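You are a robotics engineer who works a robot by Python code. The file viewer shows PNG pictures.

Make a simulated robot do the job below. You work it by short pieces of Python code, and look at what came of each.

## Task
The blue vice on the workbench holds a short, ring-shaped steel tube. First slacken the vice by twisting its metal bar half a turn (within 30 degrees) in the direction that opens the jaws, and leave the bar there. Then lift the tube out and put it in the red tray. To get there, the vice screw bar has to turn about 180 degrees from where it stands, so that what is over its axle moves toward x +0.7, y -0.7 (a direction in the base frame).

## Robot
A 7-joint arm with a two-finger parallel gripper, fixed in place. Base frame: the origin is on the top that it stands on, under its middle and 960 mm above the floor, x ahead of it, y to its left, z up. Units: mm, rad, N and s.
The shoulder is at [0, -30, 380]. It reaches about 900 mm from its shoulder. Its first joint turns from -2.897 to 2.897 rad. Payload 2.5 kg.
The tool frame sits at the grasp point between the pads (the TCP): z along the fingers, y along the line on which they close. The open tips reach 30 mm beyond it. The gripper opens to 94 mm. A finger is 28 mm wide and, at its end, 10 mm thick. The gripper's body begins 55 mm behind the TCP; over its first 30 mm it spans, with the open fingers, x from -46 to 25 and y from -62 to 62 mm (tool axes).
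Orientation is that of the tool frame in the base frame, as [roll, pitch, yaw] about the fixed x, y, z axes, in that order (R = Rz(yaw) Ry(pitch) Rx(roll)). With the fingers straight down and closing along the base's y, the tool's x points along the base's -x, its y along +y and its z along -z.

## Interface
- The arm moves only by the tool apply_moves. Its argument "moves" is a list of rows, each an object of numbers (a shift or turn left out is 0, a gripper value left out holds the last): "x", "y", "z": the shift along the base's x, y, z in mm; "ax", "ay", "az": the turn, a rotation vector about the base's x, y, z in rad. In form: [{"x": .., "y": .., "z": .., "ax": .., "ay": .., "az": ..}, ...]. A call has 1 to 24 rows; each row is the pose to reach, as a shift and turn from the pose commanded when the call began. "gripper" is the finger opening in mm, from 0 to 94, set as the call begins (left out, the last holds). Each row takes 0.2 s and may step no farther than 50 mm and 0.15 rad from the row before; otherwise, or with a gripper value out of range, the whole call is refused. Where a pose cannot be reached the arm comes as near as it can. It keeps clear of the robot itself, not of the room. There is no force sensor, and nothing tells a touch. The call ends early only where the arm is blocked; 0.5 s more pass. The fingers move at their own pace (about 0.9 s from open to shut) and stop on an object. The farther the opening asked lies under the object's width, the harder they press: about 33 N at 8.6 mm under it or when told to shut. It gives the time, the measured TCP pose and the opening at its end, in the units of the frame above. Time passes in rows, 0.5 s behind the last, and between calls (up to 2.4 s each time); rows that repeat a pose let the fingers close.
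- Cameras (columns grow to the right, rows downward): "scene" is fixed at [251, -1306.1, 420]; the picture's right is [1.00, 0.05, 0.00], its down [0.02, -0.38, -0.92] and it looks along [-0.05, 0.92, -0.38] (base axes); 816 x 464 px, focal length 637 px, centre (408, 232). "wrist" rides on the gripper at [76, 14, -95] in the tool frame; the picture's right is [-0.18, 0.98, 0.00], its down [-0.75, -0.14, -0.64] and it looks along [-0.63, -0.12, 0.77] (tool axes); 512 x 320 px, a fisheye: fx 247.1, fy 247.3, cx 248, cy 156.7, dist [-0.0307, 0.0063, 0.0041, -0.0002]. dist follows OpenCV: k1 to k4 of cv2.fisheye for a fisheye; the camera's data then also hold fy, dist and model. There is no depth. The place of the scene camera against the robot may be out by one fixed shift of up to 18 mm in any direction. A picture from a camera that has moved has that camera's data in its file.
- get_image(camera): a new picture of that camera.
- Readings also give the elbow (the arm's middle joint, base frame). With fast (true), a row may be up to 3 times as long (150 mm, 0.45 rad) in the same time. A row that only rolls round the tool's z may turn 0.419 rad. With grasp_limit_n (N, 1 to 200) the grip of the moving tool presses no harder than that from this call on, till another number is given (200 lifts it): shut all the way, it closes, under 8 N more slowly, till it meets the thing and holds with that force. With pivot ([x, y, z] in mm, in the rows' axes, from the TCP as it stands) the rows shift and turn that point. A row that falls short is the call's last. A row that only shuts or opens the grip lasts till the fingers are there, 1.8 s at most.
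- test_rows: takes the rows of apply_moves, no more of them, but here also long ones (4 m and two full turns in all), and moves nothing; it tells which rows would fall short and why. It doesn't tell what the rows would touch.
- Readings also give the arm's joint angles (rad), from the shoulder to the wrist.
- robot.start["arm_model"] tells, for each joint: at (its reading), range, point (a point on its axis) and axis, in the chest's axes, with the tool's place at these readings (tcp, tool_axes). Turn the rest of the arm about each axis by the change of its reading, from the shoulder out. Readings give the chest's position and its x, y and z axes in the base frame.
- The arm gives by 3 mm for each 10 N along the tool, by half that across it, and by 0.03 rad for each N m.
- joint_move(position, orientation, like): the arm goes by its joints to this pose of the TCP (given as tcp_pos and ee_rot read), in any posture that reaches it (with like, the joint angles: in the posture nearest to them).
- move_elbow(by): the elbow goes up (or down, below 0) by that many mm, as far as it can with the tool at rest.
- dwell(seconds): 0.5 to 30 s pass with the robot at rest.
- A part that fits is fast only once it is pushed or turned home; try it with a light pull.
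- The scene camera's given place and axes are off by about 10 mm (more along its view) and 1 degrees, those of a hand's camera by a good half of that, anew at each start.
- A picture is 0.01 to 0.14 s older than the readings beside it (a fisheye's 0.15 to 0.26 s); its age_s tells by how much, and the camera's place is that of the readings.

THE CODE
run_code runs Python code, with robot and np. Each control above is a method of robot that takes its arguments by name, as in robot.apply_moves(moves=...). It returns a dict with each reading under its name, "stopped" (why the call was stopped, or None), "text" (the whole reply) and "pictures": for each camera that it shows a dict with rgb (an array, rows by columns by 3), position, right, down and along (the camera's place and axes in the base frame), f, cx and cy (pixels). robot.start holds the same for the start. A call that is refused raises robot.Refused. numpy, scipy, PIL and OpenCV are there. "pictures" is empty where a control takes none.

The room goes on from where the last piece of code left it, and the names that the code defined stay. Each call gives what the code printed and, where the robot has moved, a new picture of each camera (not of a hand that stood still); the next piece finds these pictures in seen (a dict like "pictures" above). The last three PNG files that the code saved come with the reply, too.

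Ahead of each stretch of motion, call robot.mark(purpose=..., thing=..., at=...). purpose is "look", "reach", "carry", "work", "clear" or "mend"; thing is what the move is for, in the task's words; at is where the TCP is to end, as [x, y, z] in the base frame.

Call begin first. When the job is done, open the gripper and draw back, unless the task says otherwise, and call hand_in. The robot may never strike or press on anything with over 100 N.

Request:
begin()

```text
The code runs in /workdir/runs/start0.
t: 0.0
tcp_pos: [-29.4, -434.0, 223.5]
ee_rot: [-3.141, 0.001, -3.14]
width: 93.7
joint angles: [1.646, 0.487, 0.003, 2.105, -0.002, 0.55, -1.641]
elbow: [-15.6, -233.3, 687.7]
chest position: [0.2, -0.6, 380.0]
chest axes: [[1.0, -0.0002, 0.0], [0.0002, 1.0, 0.0], [0.0, 0.0, 1.0]]
at 0 s; pictures: scene, wrist
```

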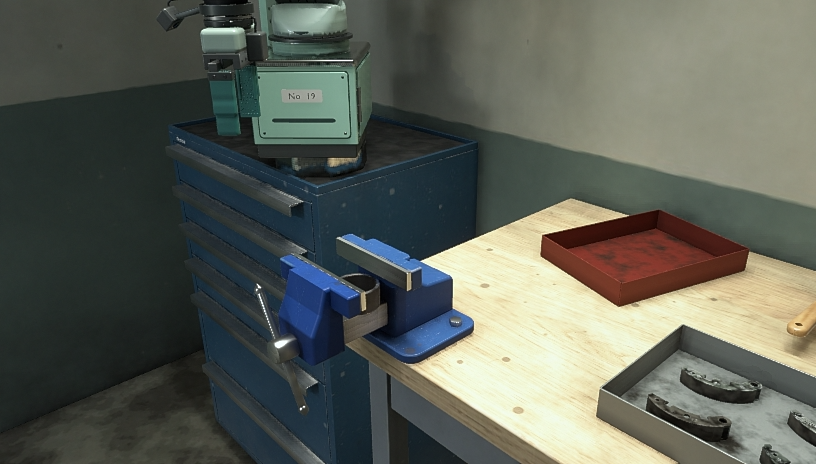

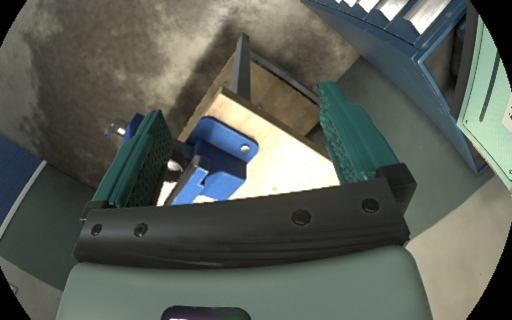

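```python
import numpy as np, cv2
from PIL import Image
s=robot.start
for k,v in s.items():
    if k=='pictures':
        for c,p in v.items():
            print(c,{kk:(vv if kk!='rgb' else vv.shape) for kk,vv in p.items()})
    else: print(k,v)
P0=s['pictures']
def crop(p,box,sc,name):
    im=Image.fromarray(p['rgb']).crop(box); im=im.resize((im.width*sc,im.height*sc),Image.BICUBIC); im.save(name)
crop(P0['scene'],(230,210,490,430),5,'a.png')
crop(P0['wrist'],(0,0,512,320),3,'b.png')
crop(P0['scene'],(500,180,816,340),4,'c.png')
```

```text
stopped None
text t: 0.0
tcp_pos: [-29.4, -434.0, 223.5]
ee_rot: [-3.141, 0.001, -3.14]
width: 93.7
joint angles: [1.646, 0.487, 0.003, 2.105, -0.002, 0.55, -1.641]
elbow: [-15.6, -233.3, 687.7]
chest position: [0.2, -0.6, 380.0]
chest axes: [[1.0, -0.0002, 0.0], [0.0002, 1.0, 0.0], [0.0, 0.0, 1.0]]
t 0.0
tcp_pos [-29.4, -434.0, 223.5]
ee_rot [-3.141, 0.001, -3.14]
width 93.7
joint angles [1.646, 0.487, 0.003, 2.105, -0.002, 0.55, -1.641]
elbow [-15.6, -233.3, 687.7]
chest position [0.2, -0.6, 380.0]
chest axes [[1.0, -0.0002, 0.0], [0.0002, 1.0, 0.0], [0.0, 0.0, 1.0]]
scene {'position': array([  251. , -1306.1,   420. ]), 'right': array([0.9988, 0.0494, 0.    ]), 'down': array([ 0.0189, -0.382 , -0.924 ]), 'along': array([-0.0456,  0.9229, -0.3824]), 'f': 637.4, 'cx': 408.0, 'cy': 232.0, 'age_s': 0.044, 'rgb': (464, 816, 3)}
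wrist {'position': array([-104.5, -419.2,  318.9]), 'right': array([ 0.184 ,  0.9829, -0.0022]), 'down': array([ 0.7549, -0.1398,  0.6408]), 'along': array([ 0.6296, -0.1195, -0.7677]), 'f': 247.1, 'cx': 248.0, 'cy': 156.7, 'fy': 247.3, 'dist': array([-0.0307,  0.0063,  0.0041, -0.0002]), 'model': 'fisheye', 'age_s': 0.194, 'rgb': (320, 512, 3)}
arm_model {'at': [1.64567, 0.48712, 0.00262, 2.10504, -0.00244, 0.54943, -1.64113], 'range': [[-2.86234, 2.86234], [-1.46608, 2.05949], [-2.56563, 2.56563], [0.03491, 2.56563], [-2.86234, 2.86234], [-2.00713, 2.00713], [-3.00197, 3.00197]], 'point': [[0.0, -30.0, -110.0], [0.0, -30.0, 0.0], [-3.8, -81.2, 97.0], [-15.2, -233.5, 305.7], [-21.3, -319.3, 236.7], [-29.5, -434.2, 48.6], [-29.5, -434.2, -21.4]], 'axis': [[0.0, 0.0, -1.0], [0.9972, -0.0749, 0.0], [-0.0351, -0.4668, 0.8837], [0.9974, -0.0725, 0.0013], [-0.0368, -0.5209, -0.8528], [0.9975, -0.0704, 0.0], [0.0, 0.0, -1.0]], 'slides': [False, False, False, False, False, False, False], 'tcp': [-29.5, -434.2, -156.4], 'tool_axes': [[-1.0, 0.0001, 0.0], [0.0001, 1.0, 0.0], [0.0, 0.0, -1.0]]}
at 0 s; pictures: a.png, b.png, c.png
```

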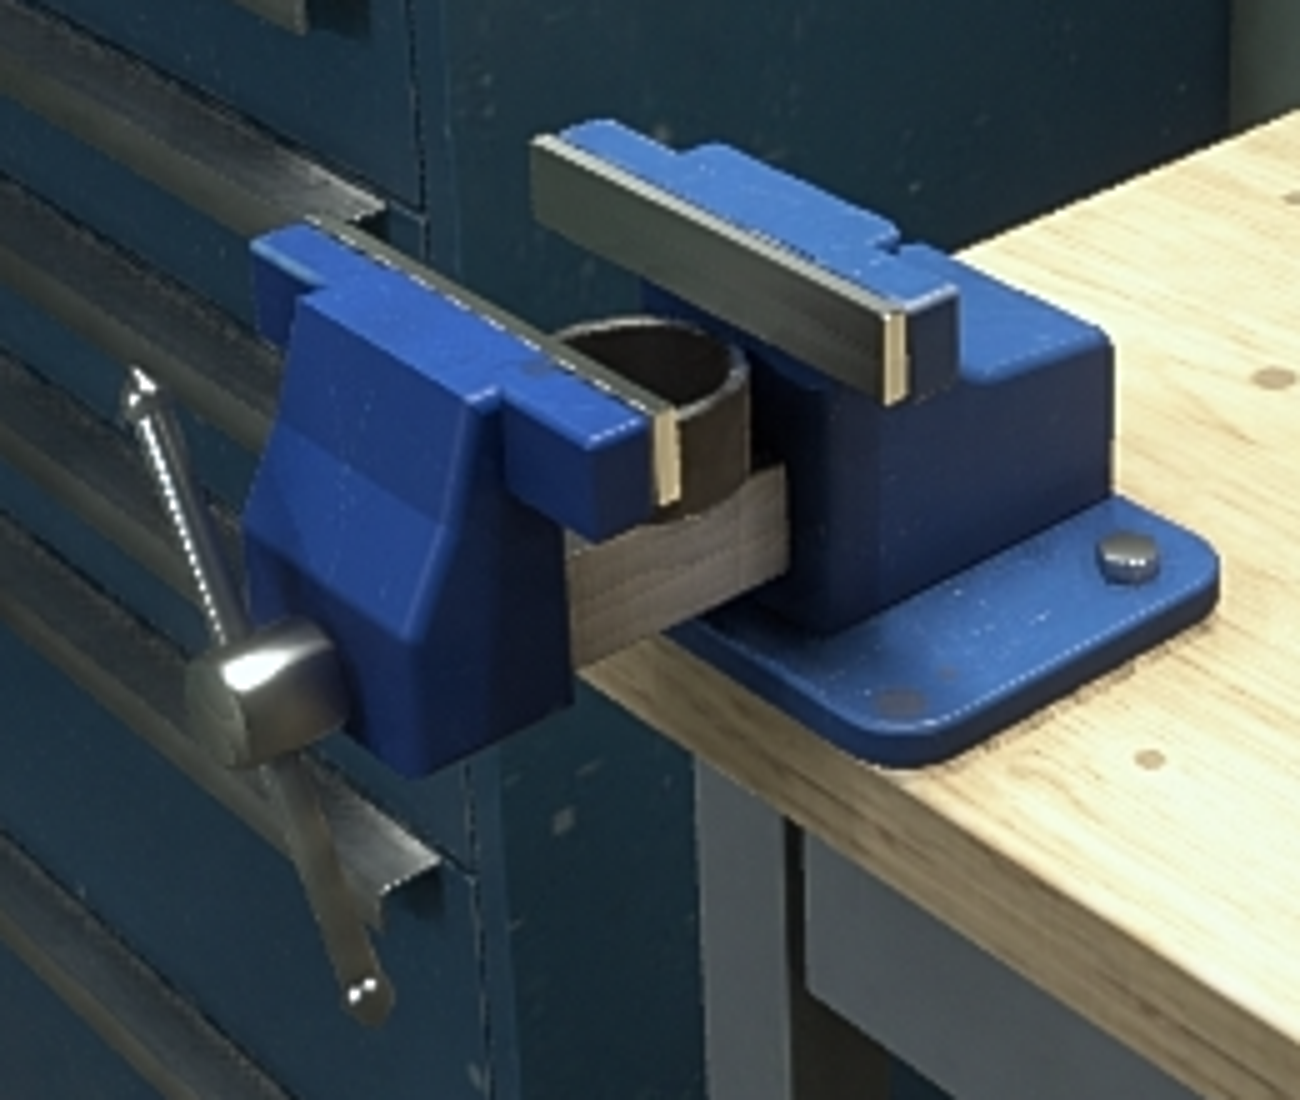

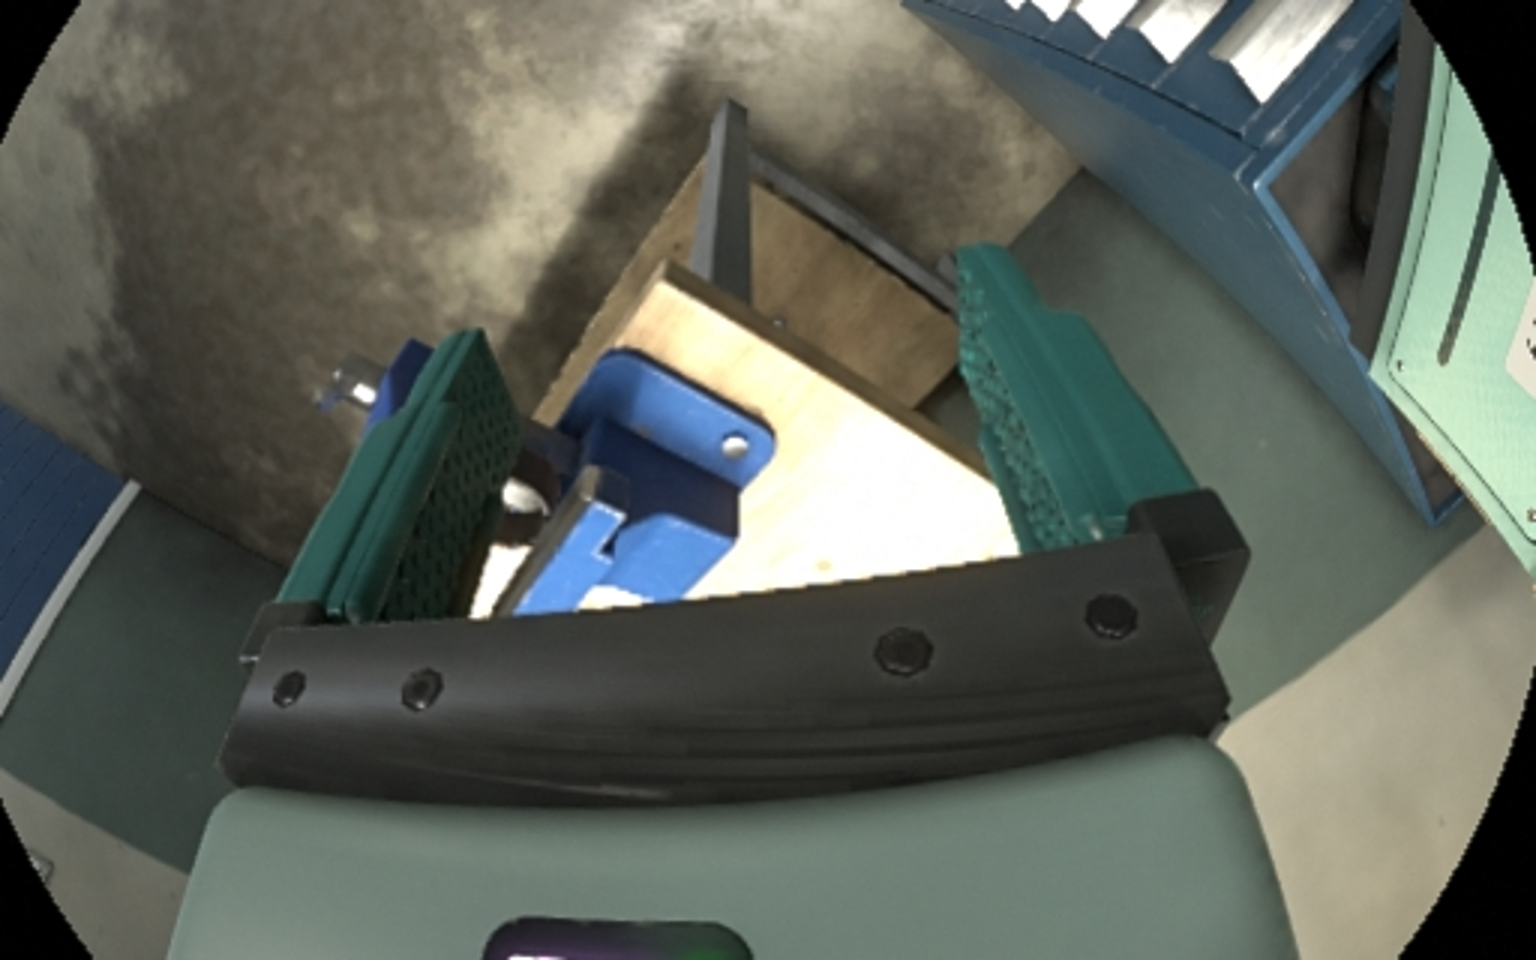

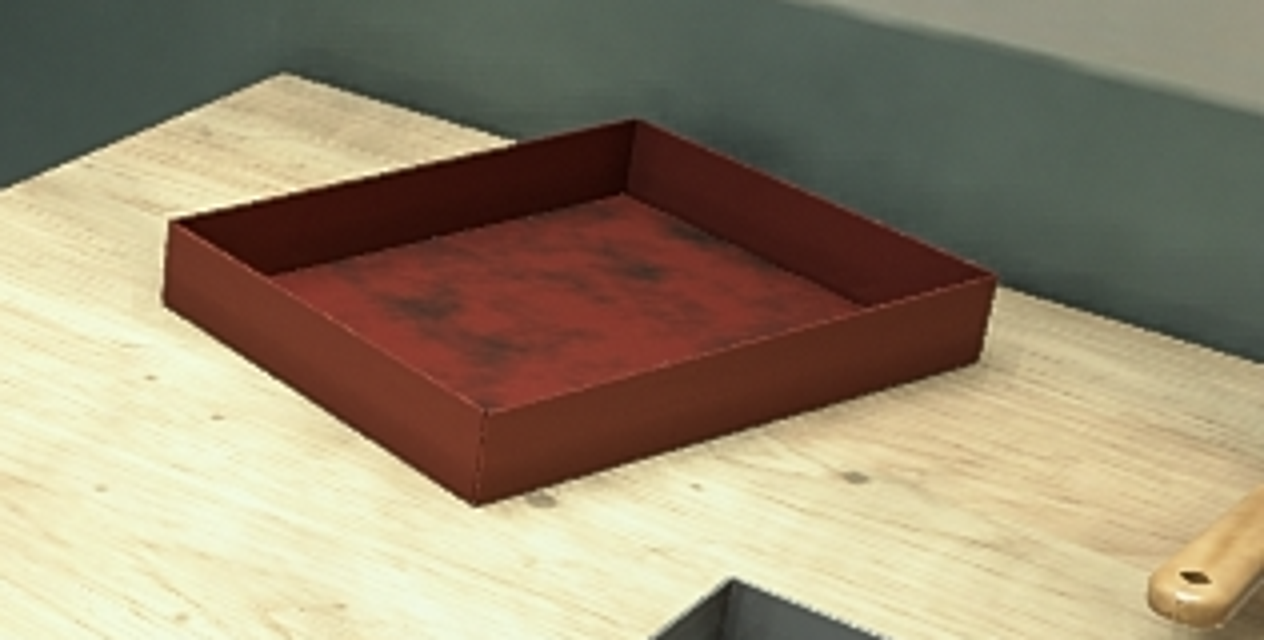

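```python
from scipy.spatial.transform import Rotation as Rot
from scipy.optimize import least_squares
np.set_printoptions(precision=3,suppress=True)
def ray(p,u,v):
    if p.get('model')=='fisheye':
        K=np.array([[p['f'],0,p['cx']],[0,p['fy'],p['cy']],[0,0,1.]])
        xd=(u-p['cx'])/p['f']; yd=(v-p['cy'])/p['fy']; td=np.hypot(xd,yd); th=td; k=p['dist']
        for _ in range(20):
            th=td/(1+k[0]*th**2+k[1]*th**4+k[2]*th**6+k[3]*th**8)
        d=np.array([np.sin(th)*xd/max(td,1e-9),np.sin(th)*yd/max(td,1e-9),np.cos(th)])
    else:
        d=np.array([(u-p['cx'])/p['f'],(v-p['cy'])/p['f'],1.])
    w=d[0]*p['right']+d[1]*p['down']+d[2]*p['along']
    return np.array(p['position'],float),w/np.linalg.norm(w)
def proj(p,X):
    X=np.atleast_2d(X)-p['position']
    x=X@p['right'];y=X@p['down'];z=X@p['along']
    if p.get('model')=='fisheye':
        r=np.hypot(x,y);th=np.arctan2(r,z);k=p['dist']
        td=th*(1+k[0]*th**2+k[1]*th**4+k[2]*th**6+k[3]*th**8)
        return np.stack([p['cx']+p['f']*td*x/np.maximum(r,1e-9),p['cy']+p['fy']*td*y/np.maximum(r,1e-9)],1)
    return np.stack([p['cx']+p['f']*x/z,p['cy']+p['f']*y/z],1)
def tri(rays):
    A=np.zeros((3,3));b=np.zeros(3)
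    for o,d in rays:
        M=np.eye(3)-np.outer(d,d);A+=M;b+=M@o
    X=np.linalg.solve(A,b)
    return X,[round(float(np.linalg.norm(np.cross(X-o,d))),1) for o,d in rays]
def onz(p,u,v,z):
    o,d=ray(p,u,v);return o+d*(z-o[2])/d[2]
S=P0['scene'];W=P0['wrist']
crop(W,(90,95,270,215),8,'b.png')
def sa(x,y): return (230+x/5-0.5,210+y/5-0.5)
def wb(x,y): return (x/3-0.5,y/3-0.5)
for n,a,b in [('fixjaw end top',(545,137),(590,497)),('hub',(265,695),(355,385)),('ball',(140,392),(325,400))]:
    print(n,tri([ray(S,*sa(*a)),ray(W,*wb(*b))]))
```

```text
fixjaw end top (array([ 108.674, -525.085,   79.375]), [12.3, 12.3])
hub (array([  62.068, -671.537,    1.564]), [9.1, 9.1])
ball (array([  31.564, -640.864,   66.351]), [7.1, 7.1])
at 0 s; pictures: b.png
```

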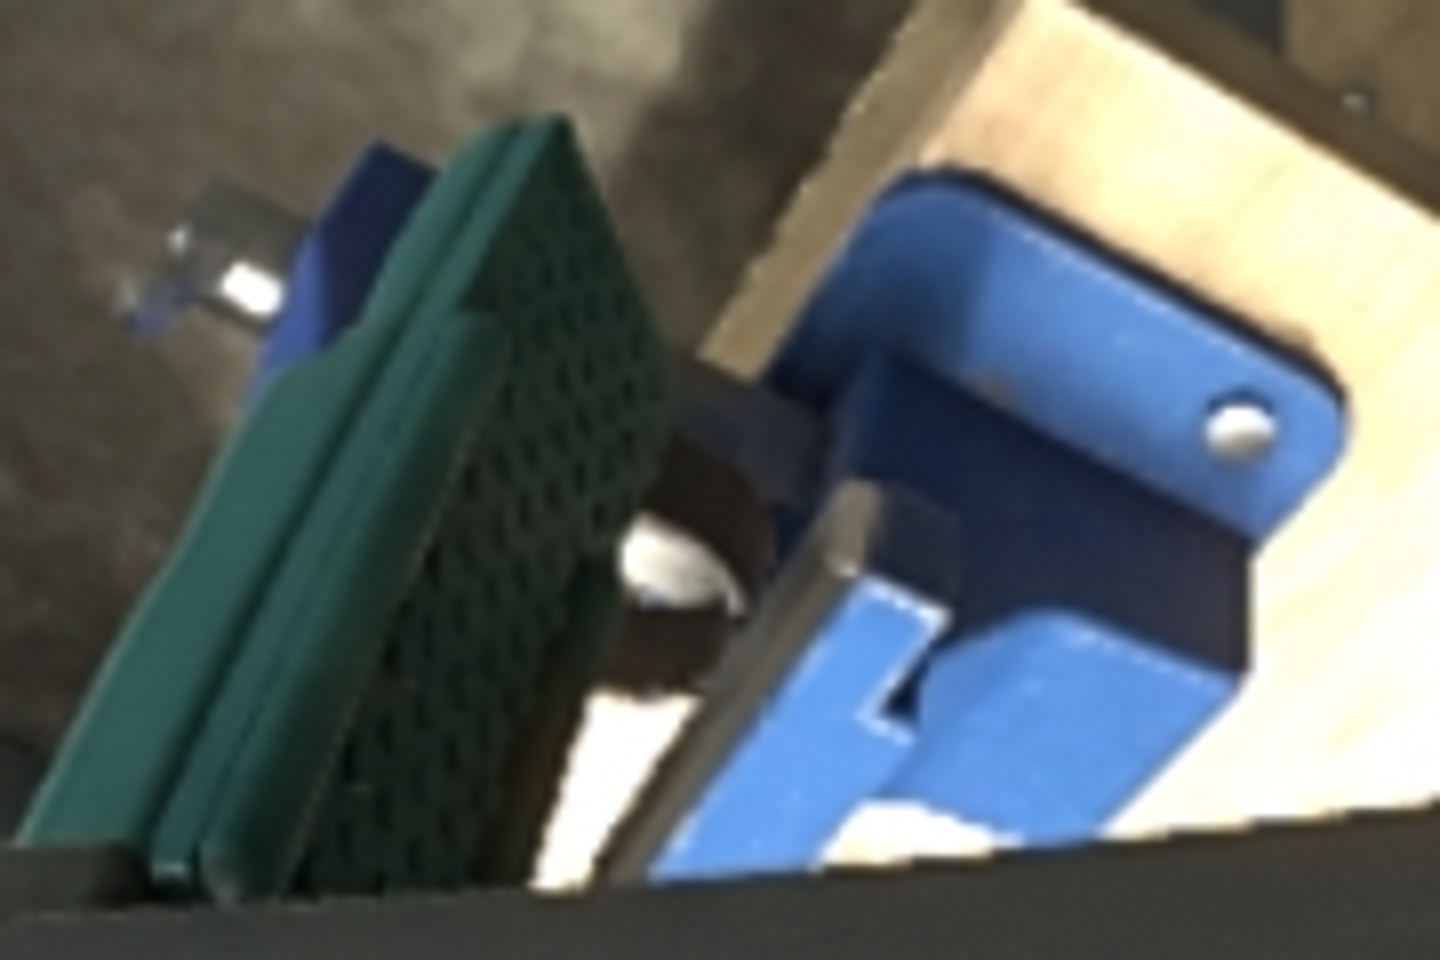

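```python
def avgimg(cam,n=6):
    ps=[robot.get_image(camera=cam)['pictures'][cam] for _ in range(n)]
    p=dict(ps[-1]); p['rgb']=np.mean([q['rgb'].astype(float) for q in ps],0).round().astype(np.uint8); return p
S0=avgimg('scene',4); W0=avgimg('wrist',4)
def view(p,box,sc,name,pts=None,gamma=1.0,grid=10,lines=None):
    a=p['rgb'].astype(float)/255; a=(a**gamma*255).astype(np.uint8)
    im=Image.fromarray(a).crop(box); im=im.resize((im.width*sc,im.height*sc),Image.BICUBIC); a=np.array(im)
    def T(u,v): return (int(round((u+0.5-box[0])*sc)),int(round((v+0.5-box[1])*sc)))
    if grid:
        for u in range((box[0]//grid+1)*grid,box[2],grid):
            x=T(u,0)[0]; cv2.line(a,(x,0),(x,8),(255,255,0),1)
            if u%(2*grid)==0: cv2.putText(a,str(u),(x-14,22),0,0.45,(255,255,0),1)
        for v in range((box[1]//grid+1)*grid,box[3],grid):
            y=T(0,v)[1]; cv2.line(a,(0,y),(8,y),(255,255,0),1)
            if v%(2*grid)==0: cv2.putText(a,str(v),(10,y+5),0,0.45,(255,255,0),1)
    if pts is not None:
        for u,v in pts: cv2.drawMarker(a,T(u,v),(255,0,0),cv2.MARKER_CROSS,10,1)
    if lines is not None:
        for L in lines:
            for i in range(len(L)-1): cv2.line(a,T(*L[i]),T(*L[i+1]),(255,60,255),1,cv2.LINE_AA)
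    Image.fromarray(a).save(name)
tcp=np.array(s['tcp_pos']);R0=Rot.from_euler('xyz',s['ee_rot']).as_matrix()
tips=np.array([[sx*14,sy*47,30] for sx in(-1,1) for sy in(-1,1)]+[[sx*14,sy*57,30] for sx in(-1,1) for sy in(-1,1)])@R0.T+tcp
view(S0,(150,0,300,150),8,'a.png',proj(S0,tips),0.7)
view(W0,(90,60,420,220),4,'b.png',proj(W0,tips),0.7)
view(S0,(240,220,420,425),6,'c.png',None,0.6)
print(proj(S0,tips),proj(W0,tips))
```

```text
[[241.123 149.771]
 [259.44  133.17 ]
 [220.671 149.53 ]
 [240.835 132.973]
 [238.955 151.736]
 [261.193 131.582]
 [218.284 151.49 ]
 [242.765 131.389]] [[181.693 150.147]
 [325.136 128.515]
 [166.735 114.588]
 [324.23   88.072]
 [168.459 152.362]
 [340.018 126.521]
 [152.712 117.817]
 [340.605  86.327]]
at 0 s; pictures: a.png, b.png, c.png
```

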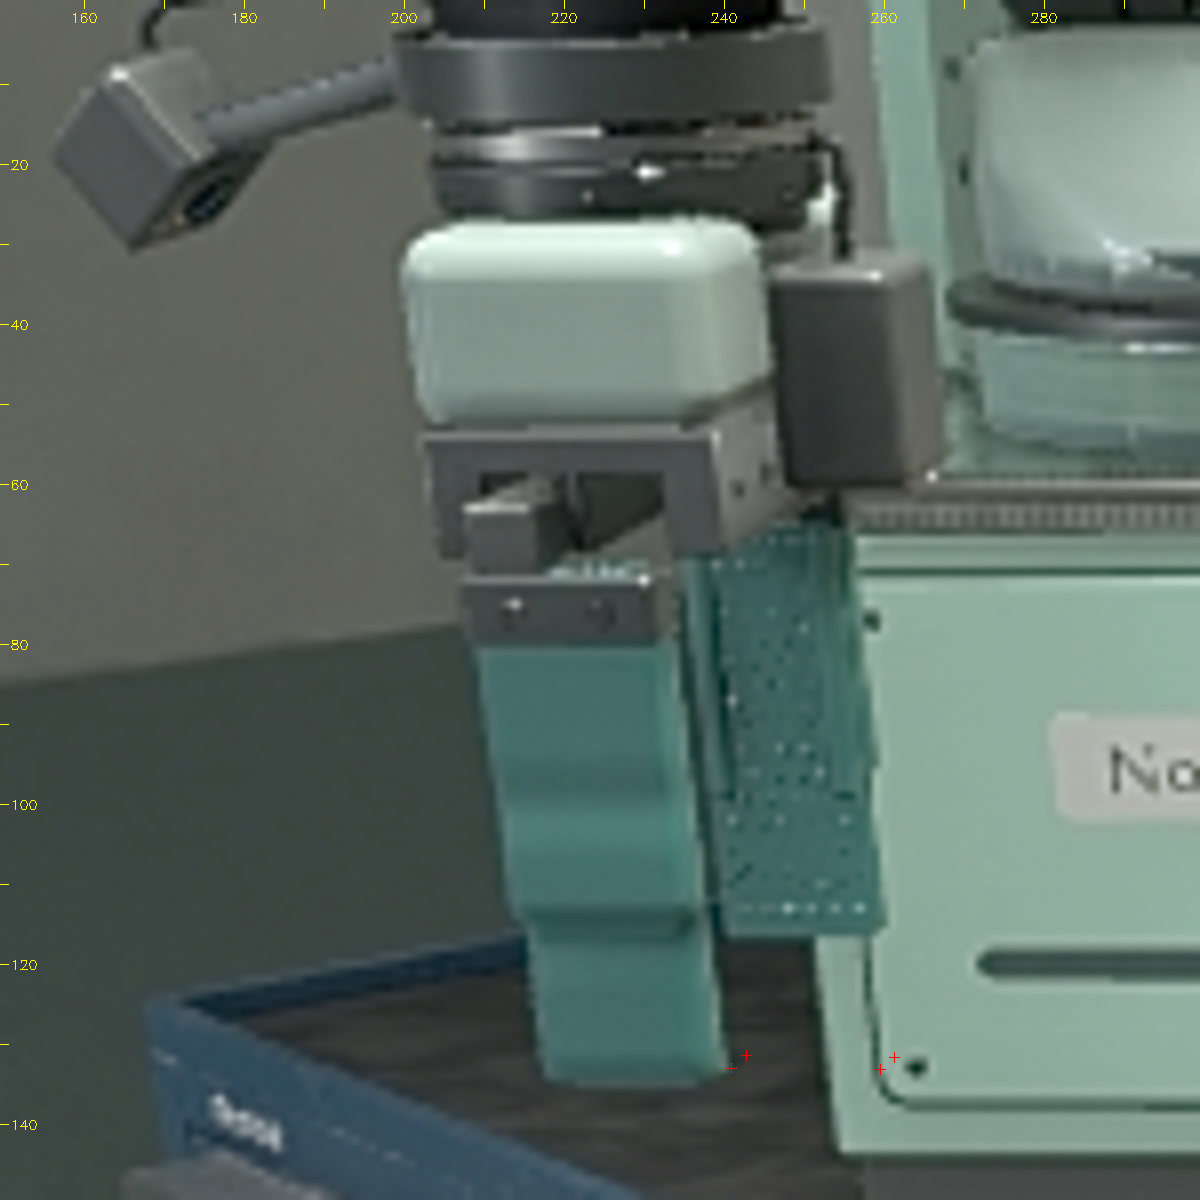

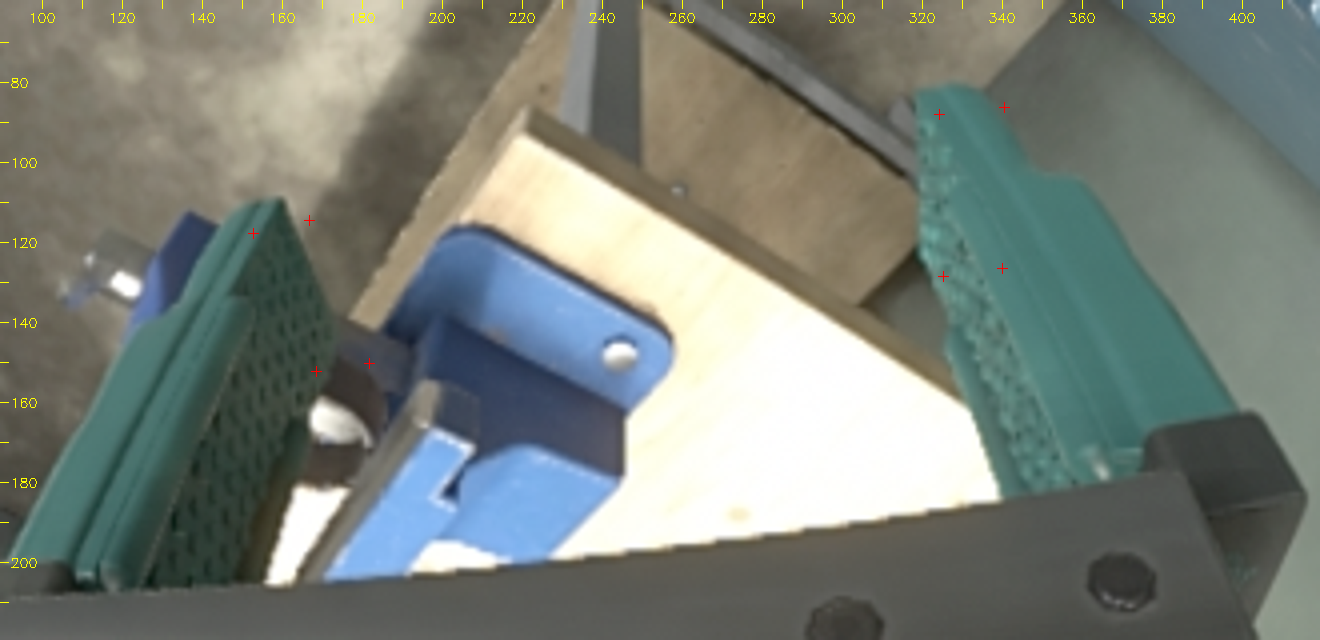

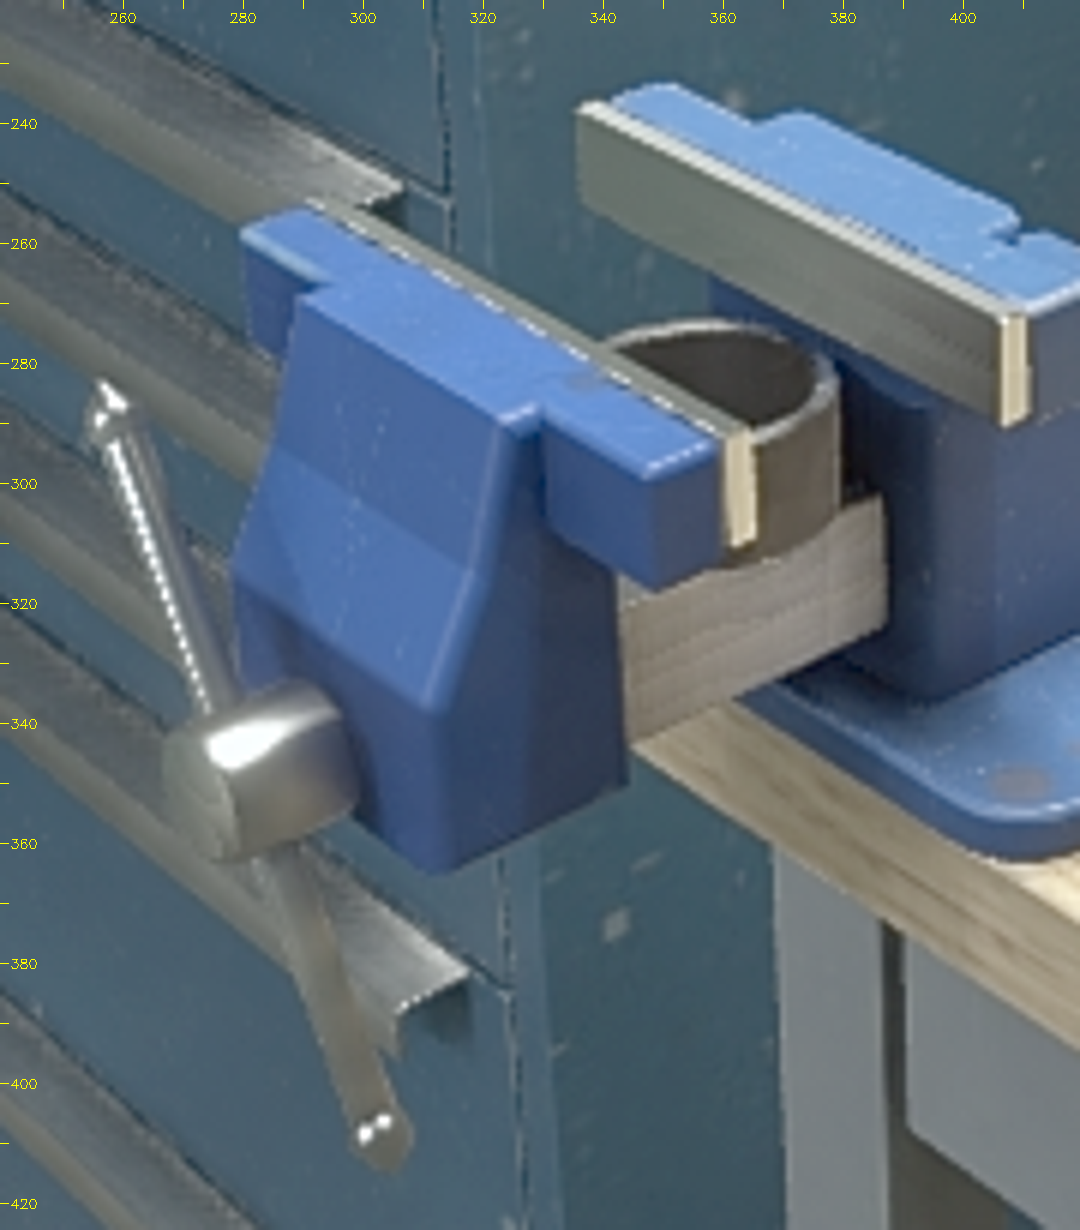

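```python
def sc_(x,y): return np.array([240+x/6-0.5,220+y/6-0.5])
def wb_(x,y): return np.array([90+x/4-0.5,60+y/4-0.5])
def sa_(x,y): return np.array([150+x/8-0.5,y/8-0.5])
def corr(p,d):
    # d: shift (camera axes) and small turn (camera axes)
    Rc=np.stack([p['right'],p['down'],p['along']],1)
    U,_,Vt=np.linalg.svd(Rc);Rc=U@Vt
    Rn=Rc@Rot.from_rotvec(d[3:6]).as_matrix()
    q=dict(p);q['position']=np.array(p['position'])+Rc@d[:3];q['right'],q['down'],q['along']=Rn.T
    return q
names=['ox','oy','oz','yaw','phi','L','am','af','hw','zt','zb','aj','hf','zbench','aedge','lbench']
init=dict(ox=62,oy=-671,oz=-10,yaw=np.pi/4,phi=-0.5,L=78,am=70,af=140,hw=65,zt=75,zb=53,aj=48,hf=-12,zbench=-45,aedge=110,lbench=-120)
def V(m,a,l,z):
    A=np.array([np.cos(m['yaw']),np.sin(m['yaw']),0]);Lv=np.array([A[1],-A[0],0])
    return np.array([m['ox'],m['oy'],m['oz']])+a*A+l*Lv+np.array([0,0,z])
feat={
 'fTn':lambda m:V(m,m['af'],-m['hw'],m['zt']),'fBn':lambda m:V(m,m['af'],-m['hw'],m['zb']),
 'fTp':lambda m:V(m,m['af'],m['hw'],m['zt']),'fBp':lambda m:V(m,m['af'],m['hw'],m['zb']),
 'mTn':lambda m:V(m,m['am'],-m['hw'],m['zt']),'mBn':lambda m:V(m,m['am'],-m['hw'],m['zb']),
 'mTp':lambda m:V(m,m['am'],m['hw'],m['zt']),'mBp':lambda m:V(m,m['am'],m['hw'],m['zb']),
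 'jTn':lambda m:V(m,m['aj'],-m['hw'],m['zt']),'jTp':lambda m:V(m,m['aj'],m['hw'],m['zt']),'jBp':lambda m:V(m,m['aj'],m['hw'],m['zb']),
 'b1':lambda m:V(m,0,m['L']*np.sin(m['phi']),m['L']*np.cos(m['phi'])),
 'b2':lambda m:V(m,0,-m['L']*np.sin(m['phi']),-m['L']*np.cos(m['phi'])),
 'hub':lambda m:V(m,0,0,0),'hf':lambda m:V(m,m['hf'],0,0),
 'corner':lambda m:V(m,m['aedge'],m['lbench'],m['zbench']),
}
obs=[(S0,'s','fTn',sc_(577,110),.7),(S0,'s','fBn',sc_(579,200),.7),(S0,'s','fTp',sc_(1003,317),.7),(S0,'s','fBp',sc_(1003,428),.7),
(S0,'s','mTp',sc_(750,430),.7),(S0,'s','mBp',sc_(755,542),.7),(S0,'s','mTn',sc_(320,197),.7),(S0,'s','jTn',sc_(238,232),1),(S0,'s','jTp',sc_(648,472),1),(S0,'s','jBp',sc_(655,592),1),
(S0,'s','b1',sc_(112,410),.7),(S0,'s','b2',sc_(382,1135),.7),(S0,'s','hf',sc_(198,800),1.5),
(W0,'w','fTn',wb_(412,424),1),(W0,'w','fBn',wb_(420,380),1),(W0,'w','b1',wb_(75,290),1),(W0,'w','hub',wb_(108,258),1.5),(W0,'w','corner',wb_(525,132),1)]
def tip(sx,sy,off=0,t=tcp,R=R0,w=93.7): return t+R@np.array([sx*14,sy*(w/2+off),30])
fixed=[(S0,'s',tip(1,-1,10),sa_(545,1087),1),(S0,'s',tip(-1,-1,0),sa_(728,1070),1),(S0,'s',tip(-1,1),sa_(886,935),.7),(S0,'s',tip(1,1),sa_(726,937),1),
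 (W0,'w',tip(1,-1),wb_(283,198),1),(W0,'w',tip(1,1),wb_(916,90),1),(W0,'w',tip(-1,-1),wb_(338,335),1.5),(W0,'w',tip(-1,1),wb_(920,255),2)]
# lines: (pic,cam,fun(m)->(P,Q),pixel,sigma)
fe=lambda m:(V(m,m['aedge'],-200,m['zbench']),V(m,m['aedge'],300,m['zbench']))
se=lambda m:(V(m,100,m['lbench'],m['zbench']),V(m,500,m['lbench'],m['zbench']))
ft=lambda m:(feat['fTn'](m),feat['fTp'](m))
lin=[(S0,'s',fe,sc_(735,700),1),(S0,'s',fe,np.array([528,463.]),1.5),(S0,'s',se,np.array([422,260.]),1),(S0,'s',se,np.array([570.5,197.5]),1),
 (W0,'w',fe,wb_(380,325),1),(W0,'w',se,wb_(965,408),1),(W0,'w',ft,wb_(305,580),1.5)]
def unpack(x):
    m=dict(zip(names,x[:len(names)]));return m,{'s':x[len(names):len(names)+6],'w':x[len(names)+6:len(names)+12]}
def res(x):
    m,c=unpack(x);r=[]
    for p,k,f,uv,sg in obs: r+=list((proj(corr(p,c[k]),feat[f](m))[0]-uv)/sg)
    for p,k,X,uv,sg in fixed: r+=list((proj(corr(p,c[k]),X)[0]-uv)/sg)
    for p,k,f,uv,sg in lin:
        q=corr(p,c[k]);o,d=ray(q,*uv);A,B=f(m);n=np.cross(A-o,B-o);n/=np.linalg.norm(n);r.append(n@d*q['f']/sg)
    r+=list(c['s'][:3]/np.array([10,10,14]))+list(c['s'][3:]/0.012)+list(c['w'][:3]/3.5)+list(c['w'][3:]/0.007)
    return np.array(r)
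x0=np.r_[[init[n] for n in names],np.zeros(12)]
sol=least_squares(res,x0,x_scale='jac');M,C=unpack(sol.x)
sd=np.sqrt(np.diag(np.linalg.inv(sol.jac.T@sol.jac)))
for n,e in zip(names,sd): print(n,round(M[n],3),'+-',round(e,3))
print(C,sol.cost);print(sol.fun)
```

```text
ox 63.627 +- 2.021
oy -678.85 +- 2.921
oz -10.221 +- 2.917
yaw 0.77 +- 0.007
phi -0.54 +- 0.017
L 75.31 +- 1.111
am 71.624 +- 1.191
af 134.708 +- 1.739
hw 71.385 +- 1.099
zt 77.48 +- 1.342
zb 54.182 +- 1.214
aj 49.09 +- 1.162
hf -11.246 +- 1.91
zbench -51.758 +- 2.127
aedge 126.923 +- 2.052
lbench -132.519 +- 2.46
{'s': array([-2.011, -0.093, 11.258, -0.028, -0.004,  0.015]), 'w': array([ 3.645,  2.657,  1.668, -0.004,  0.003, -0.007])} 45.57575107697197
[-0.54  -1.316  0.52  -0.122 -0.344  2.089  0.114  0.568 -1.129  1.123
 -1.029  0.334  2.311 -1.729 -0.247 -1.639 -0.176  0.752 -0.201 -0.881
 -0.228  0.463  0.259  0.158 -0.182 -0.407  0.347  0.186  1.035  0.574
 -0.709  0.215  1.05   1.483 -0.915 -2.16   0.513  0.041  0.779  0.064
 -1.076 -0.181  0.366 -0.281 -0.058 -0.547 -0.348 -0.05   0.85   0.88
 -0.003  0.043 -2.933  5.522 -0.292 -0.886  0.44  -0.769 -0.583 -0.201
 -0.009  0.804 -2.308 -0.349  1.238  1.041  0.759  0.477 -0.591  0.486
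 -0.963]
at 0 s; pictures: none, as the robot has not moved
```

```python
def seg(A,B,n=20): return np.linspace(A,B,n)
def mlines(m):
    f={k:v(m) for k,v in feat.items()}
    L=[seg(f[a],f[b]) for a,b in [('fTn','fTp'),('fTp','fBp'),('fBp','fBn'),('fBn','fTn'),('mTn','mTp'),('mTp','mBp'),('jTn','jTp'),('jTp','jBp'),('b1','b2')]]
    L+=[seg(*fe(m)),seg(*se(m))]
    return L
Sc=corr(S0,C['s']);Wc=corr(W0,C['w'])
view(S0,(240,180,640,464),3,'a.png',None,1.0,10,[proj(Sc,l) for l in mlines(M)])
view(W0,(90,60,420,220),4,'b.png',None,0.7,10,[proj(Wc,l) for l in mlines(M)])
view(S0,(330,300,600,464),5,'c.png',None,1.3,10)
```

```text
at 0 s; pictures: a.png, b.png, c.png
```

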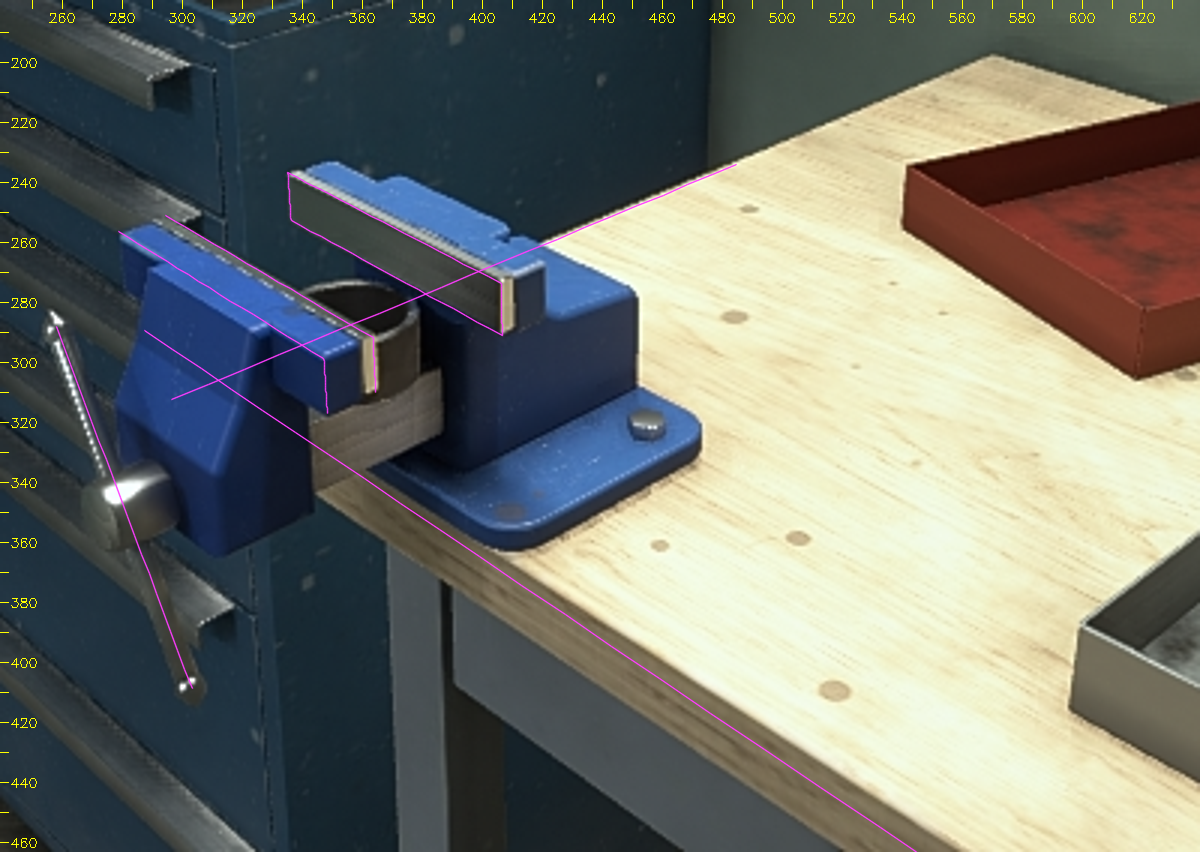

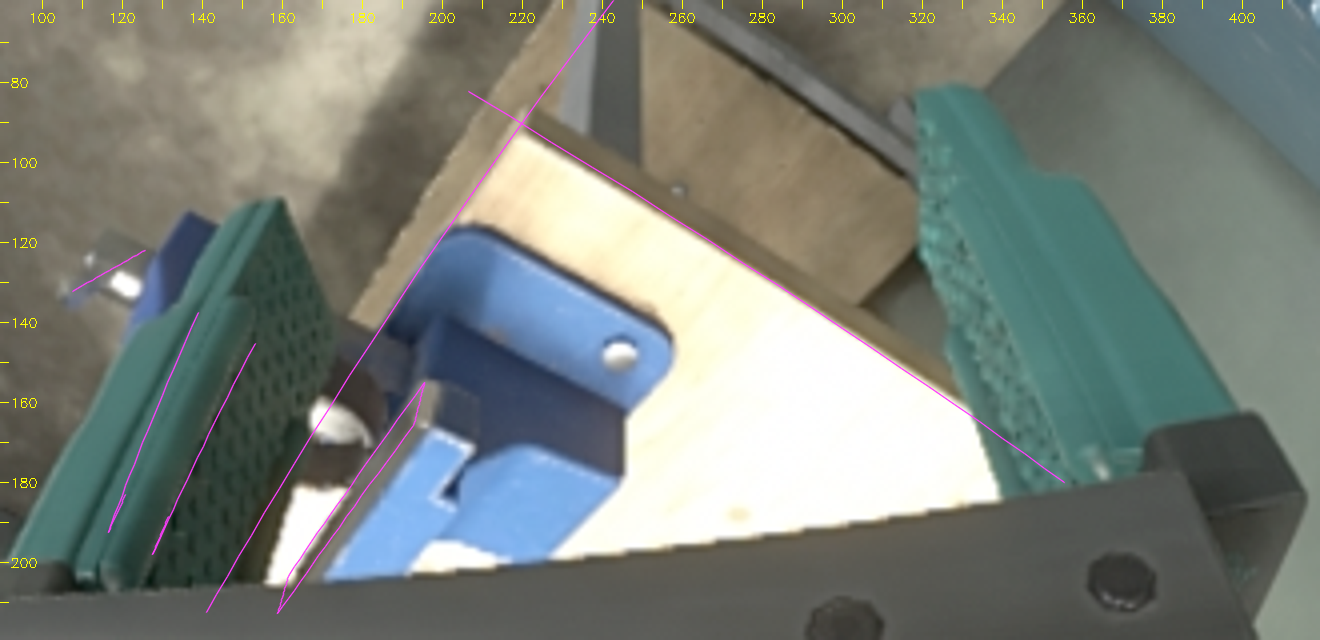

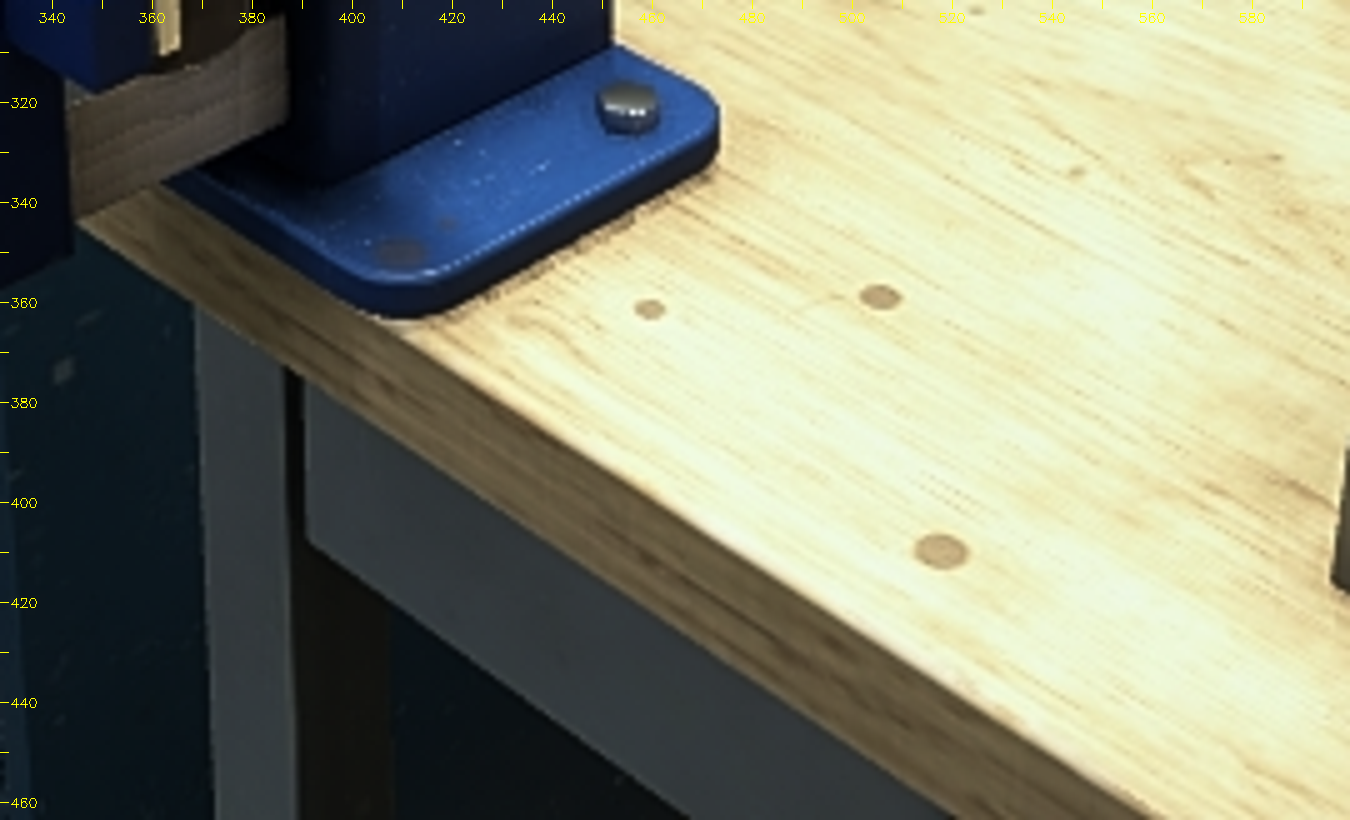

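```python
lin[1]=(S0,'s',fe,np.array([330+1152/5-.5,300+817/5-.5]),1)
sol=least_squares(res,sol.x,x_scale='jac');M,C=unpack(sol.x)
sd=np.sqrt(np.diag(np.linalg.inv(sol.jac.T@sol.jac)))
for n,e in zip(names,sd): print(n,round(M[n],3),'+-',round(e,3))
print(C,sol.cost);print(sol.fun)
Sc=corr(S0,C['s']);Wc=corr(W0,C['w'])
def toV(m,X):
    A=np.array([np.cos(m['yaw']),np.sin(m['yaw']),0]);Lv=np.array([A[1],-A[0],0]);d=np.array(X)-V(m,0,0,0)
    return np.array([d@A,d@Lv,d[2]])
def ona(m,p,uv,a=None,l=None,z=None):
    o,d=ray(p,*uv);ov=toV(m,o);dv=toV(m,o+d)-ov
    i,val=(0,a) if a is not None else (1,l) if l is not None else (2,z)
    return ov+dv*(val-ov[i])/dv[i]
print('body front bottom +l, for a=..',[ona(M,Sc,sc_(437,875),a=a) for a in (12,16,20)])
print('body front top +l',[ona(M,Sc,sc_(432,705),a=a) for a in (12,16,20)])
print('body front top -l',[ona(M,Sc,sc_(233,565),a=a) for a in (12,16,20)])
print('mid +l',[ona(M,Sc,sc_(478,572),l=l) for l in (30,35,40)])
print('top +l',ona(M,Sc,sc_(503,418),z=M['zt']),'top -l',ona(M,Sc,sc_(298,296),z=M['zt']))
print('cab corner',onz(Sc,316,192,0),onz(Sc,169,125,0),onz(Sc,479,142,0))
zb=M['oz']+M['zbench'];print('bench z',zb)
print('tray',[onz(Sc,500+x/4-.5,180+y/4-.5,zb) for x,y in [(163,303),(477,506),(980,360),(622,196)]])
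am=s['arm_model']
def fk(q):
    T=np.eye(4);pts=[]
    for i in range(7):
        ax=np.array(am['axis'][i]);ax/=np.linalg.norm(ax);p=np.array(am['point'][i])
        pts.append(T[:3,:3]@p+T[:3,3]+[0,0,380])
        R=Rot.from_rotvec(ax*(q[i]-am['at'][i])).as_matrix();Ti=np.eye(4);Ti[:3,:3]=R;Ti[:3,3]=p-R@p;T=T@Ti
    return T[:3,:3]@np.array(am['tcp'])+T[:3,3]+[0,0,380],T[:3,:3]@np.array(am['tool_axes']).T,np.array(pts)
print(fk(s['joint angles']))
```

```text
ox 64.443 +- 2.029
oy -679.184 +- 2.935
oz -10.381 +- 2.923
yaw 0.783 +- 0.007
phi -0.537 +- 0.016
L 74.833 +- 1.104
am 71.028 +- 1.189
af 135.255 +- 1.75
hw 70.503 +- 1.088
zt 76.805 +- 1.329
zb 53.276 +- 1.198
aj 48.333 +- 1.162
hf -11.417 +- 1.913
zbench -48.451 +- 2.06
aedge 130.238 +- 2.067
lbench -130.455 +- 2.45
{'s': array([-5.551,  8.289, 13.04 , -0.017, -0.   ,  0.012]), 'w': array([ 3.244,  2.274,  1.654, -0.007,  0.006, -0.007])} 17.851718824113973
[-0.701 -0.365  0.26   1.21   0.337  0.917  0.684 -0.207 -0.79   0.136
 -0.809 -0.173  1.443 -0.57  -0.917 -0.816  0.099  0.055 -0.013 -1.221
 -0.089  0.574  0.54   0.134 -0.159 -0.353  0.066 -0.61   0.759 -0.302
 -1.267  0.182  0.792  1.449 -0.912 -0.703  0.492 -0.376  0.816 -0.224
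 -1.133  0.357  0.282  0.045 -0.127 -0.598 -0.246  0.061  0.79   0.836
 -0.015  0.062 -0.238 -0.219  0.45  -0.157  1.875 -0.319 -0.522 -0.555
  0.829  0.931 -1.447 -0.021  1.039  0.927  0.65   0.472 -0.963  0.871
 -0.997]
body front bottom +l, for a=.. [array([12.   , 46.052, -5.59 ]), array([ 16.   ,  39.557, -10.881]), array([ 20.   ,  33.063, -16.171])]
body front top +l [array([12.   , 49.334, 33.501]), array([16.   , 42.881, 28.699]), array([20.   , 36.427, 23.897])]
body front top -l [array([ 12.   , -18.993,  33.57 ]), array([ 16.   , -26.301,  28.768]), array([ 20.   , -33.608,  23.967])]
mid +l [array([36.548, 30.   , 43.197]), array([33.332, 35.   , 46.693]), array([30.115, 40.   , 50.188])]
top +l [41.102 35.448 76.805] top -l [ 40.911 -34.147  76.805]
cab corner [  16.495 -175.052    0.   ] [-469.917  341.628    0.   ] [342.415 175.904   0.   ]
bench z -58.83256939940309
tray [array([ 418.798, -319.734,  -58.833]), array([ 506.635, -486.853,  -58.833]), array([ 735.271, -365.845,  -58.833]), array([ 645.066, -201.223,  -58.833])]
(array([ -29.417, -434.126,  223.657]), array([[-1.   ,  0.001,  0.   ],
       [ 0.001,  1.   ,  0.   ],
       [-0.   ,  0.   , -1.   ]]), array([[   0.   ,  -30.   ,  270.   ],
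       [   0.   ,  -30.   ,  380.   ],
       [  -3.816,  -81.187,  477.006],
       [ -15.25 , -233.459,  685.724],
       [ -21.338, -319.271,  616.738],
       [ -29.507, -434.204,  428.657],
       [ -29.476, -434.177,  358.657]]))
at 0 s; pictures: none, as the robot has not moved
```

```python
from scipy.spatial.transform import Slerp
D=np.pi/180
cmd={'p':np.array(s['tcp_pos'],float),'R':np.diag([-1.,1,-1])}
def axes(m):
    A=np.array([np.cos(m['yaw']),np.sin(m['yaw']),0]);return A,np.array([A[1],-A[0],0]),np.array([0,0,1.])
def barpose(m,phi,psi,r=68,back=0,a=0,gz=15):
    A,Lv,Z=axes(m)
    u=np.sin(psi)*Lv+np.cos(psi)*Z
    z=-u;y=A;x=np.cross(y,z)
    G=V(m,a,r*np.sin(phi),r*np.cos(phi))
    return G+u*(gz+back),np.stack([x,y,z],1)
def rows_of(poses,base=None):
    b=base or cmd;out=[]
    for p,R in poses:
        d=p-b['p'];rv=Rot.from_matrix(R@b['R'].T).as_rotvec()
        out.append(dict(x=float(d[0]),y=float(d[1]),z=float(d[2]),ax=float(rv[0]),ay=float(rv[1]),az=float(rv[2])))
    return out
def steps(poses):
    pp=[(cmd['p'],cmd['R'])]+list(poses)
    return np.array([[np.linalg.norm(b[0]-a[0]),Rot.from_matrix(b[1]@a[1].T).magnitude()] for a,b in zip(pp,pp[1:])])
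def ease(n,k=0.25):
    t=(np.arange(n)+0.5)/n;v=np.minimum(1,np.minimum(t,1-t)/k);c=np.cumsum(v);return c/c[-1]
def bez(ctrl,t):
    c=[np.array(x,float) for x in ctrl]
    while len(c)>1: c=[a*(1-t)+b*t for a,b in zip(c,c[1:])]
    return c[0]
def slerp(Ra,Rb,t): return Rot.from_rotvec(Rot.from_matrix(Rb@Ra.T).as_rotvec()*t).as_matrix()@Ra
def pose_of(r): return np.array(r['tcp_pos']),Rot.from_euler('xyz',r['ee_rot']).as_matrix()
def go(poses,**kw):
    r=robot.apply_moves(moves=rows_of(poses),**kw)
    cmd['p'],cmd['R']=poses[-1][0].copy(),poses[-1][1].copy()
    p,R=pose_of(r)
    print(r['text']);print('stopped',r['stopped'],'err(V)',toV(M,p)-toV(M,cmd['p']),'rot',Rot.from_matrix(R@cmd['R'].T).as_rotvec())
    return r
ph0=M['phi']
seq=[barpose(M,ph0,ph0-52*D,back=55),barpose(M,ph0,ph0-52*D)]
seq+=[barpose(M,ph0+t*D,ph0+(t-52)*D) for t in (25,50,75)]
seq+=[barpose(M,ph0+75*D,ph0+23*D,back=40),barpose(M,-40*D,-50*D,back=50),barpose(M,ph0-105*D,ph0-64*D,back=40)]
seq+=[barpose(M,ph0+t*D,ph0+(t+41)*D) for t in (-105,-70,-35,0)]+[barpose(M,ph0,ph0+41*D,back=40)]
for p,R in seq: print(p,np.linalg.norm(p-R[:,2]*205-[0,-30,380]).round())
print(robot.test_rows(moves=rows_of(seq))['text'])
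def wcam(p,R):
    q=dict(W0);t0=np.array(s['tcp_pos']);Rr=R@R0.T
    q['position']=p+Rr@(W0['position']-t0)
    for k in('right','down','along'):q[k]=Rr@W0[k]
    return q
q=corr(wcam(*seq[0]),C['w']);print({k:proj(q,feat[k](M))[0] for k in('b1','hub','b2','jTn','fTn')})
```

```text
[  -9.085 -605.27    56.816] 546.0
[  29.397 -643.954   49.915] 571.0
[  50.653 -665.321   65.266] 557.0
[  74.492 -689.285   66.443] 598.0
[  96.448 -711.356   53.223] 677.0
[  92.624 -707.511   92.854] 667.0
[  -1.5   -612.895   83.491] 512.0
[  -7.649 -606.714  -63.719] 650.0
[  20.462 -634.973  -60.378] 661.0
[   8.192 -622.638  -15.567] 563.0
[  16.267 -630.755   31.12 ] 566.0
[  41.768 -656.389   62.795] 666.0
[  46.767 -661.415  102.162] 666.0
every row is in reach
{'b1': array([243.27 ,  95.814]), 'hub': array([230.903,   9.789]), 'b2': array([222.318, -48.4  ]), 'jTn': array([320.886, 120.82 ]), 'fTn': array([430.452, 109.291])}
at 0 s; pictures: scene, wrist
```

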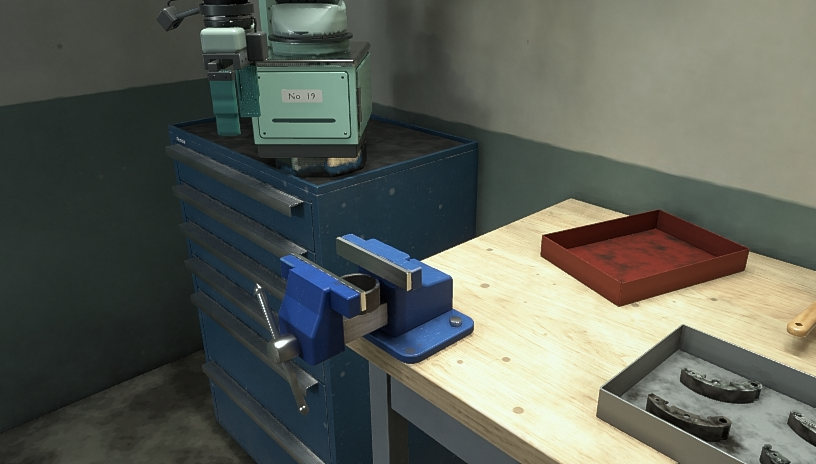

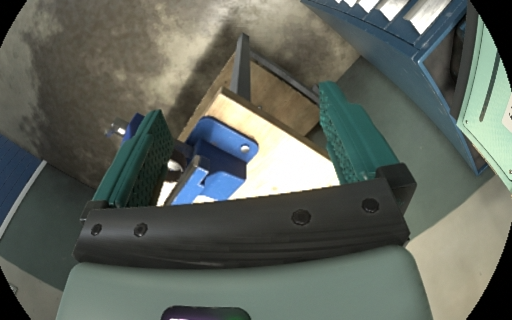

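```python
pre=barpose(M,ph0,ph0-52*D,back=55)
ctrl=[cmd['p'],V(M,40,-200,160),V(M,0,-150,75),pre[0]]
poses=[(bez(ctrl,t),slerp(cmd['R'],pre[1],t)) for t in ease(16)]
print(steps(poses).max(0))
t=robot.test_rows(moves=rows_of(poses))['text'];print(t)
if 'every row' in t:
    robot.mark(purpose='reach',thing="the vice's metal bar",at=[float(v) for v in barpose(M,ph0,ph0-52*D)[0]])
    r1=go(poses,gripper=28)
```

```text
[25.578  0.134]
every row is in reach
t: 3.7
tcp_pos: [-8.7, -605.0, 57.3]
ee_rot: [-3.117, 1.445, 2.38]
width: 27.7
joint angles: [2.717, 1.984, 1.161, 1.55, 0.422, 0.326, -2.489]
elbow: [-283.7, -194.5, 218.6]
joints allow a turn about the tool's z of: [6.109, -0.698]
chest position: [0.2, -0.6, 380.0]
chest axes: [[1.0, 0.0, 0.0], [0.0, 1.0, 0.0], [0.0, 0.0, 1.0]]
stopped None err(V) [0.464 0.08  0.484] rot [-0.002  0.002  0.002]
at 4 s; pictures: scene, wrist
```

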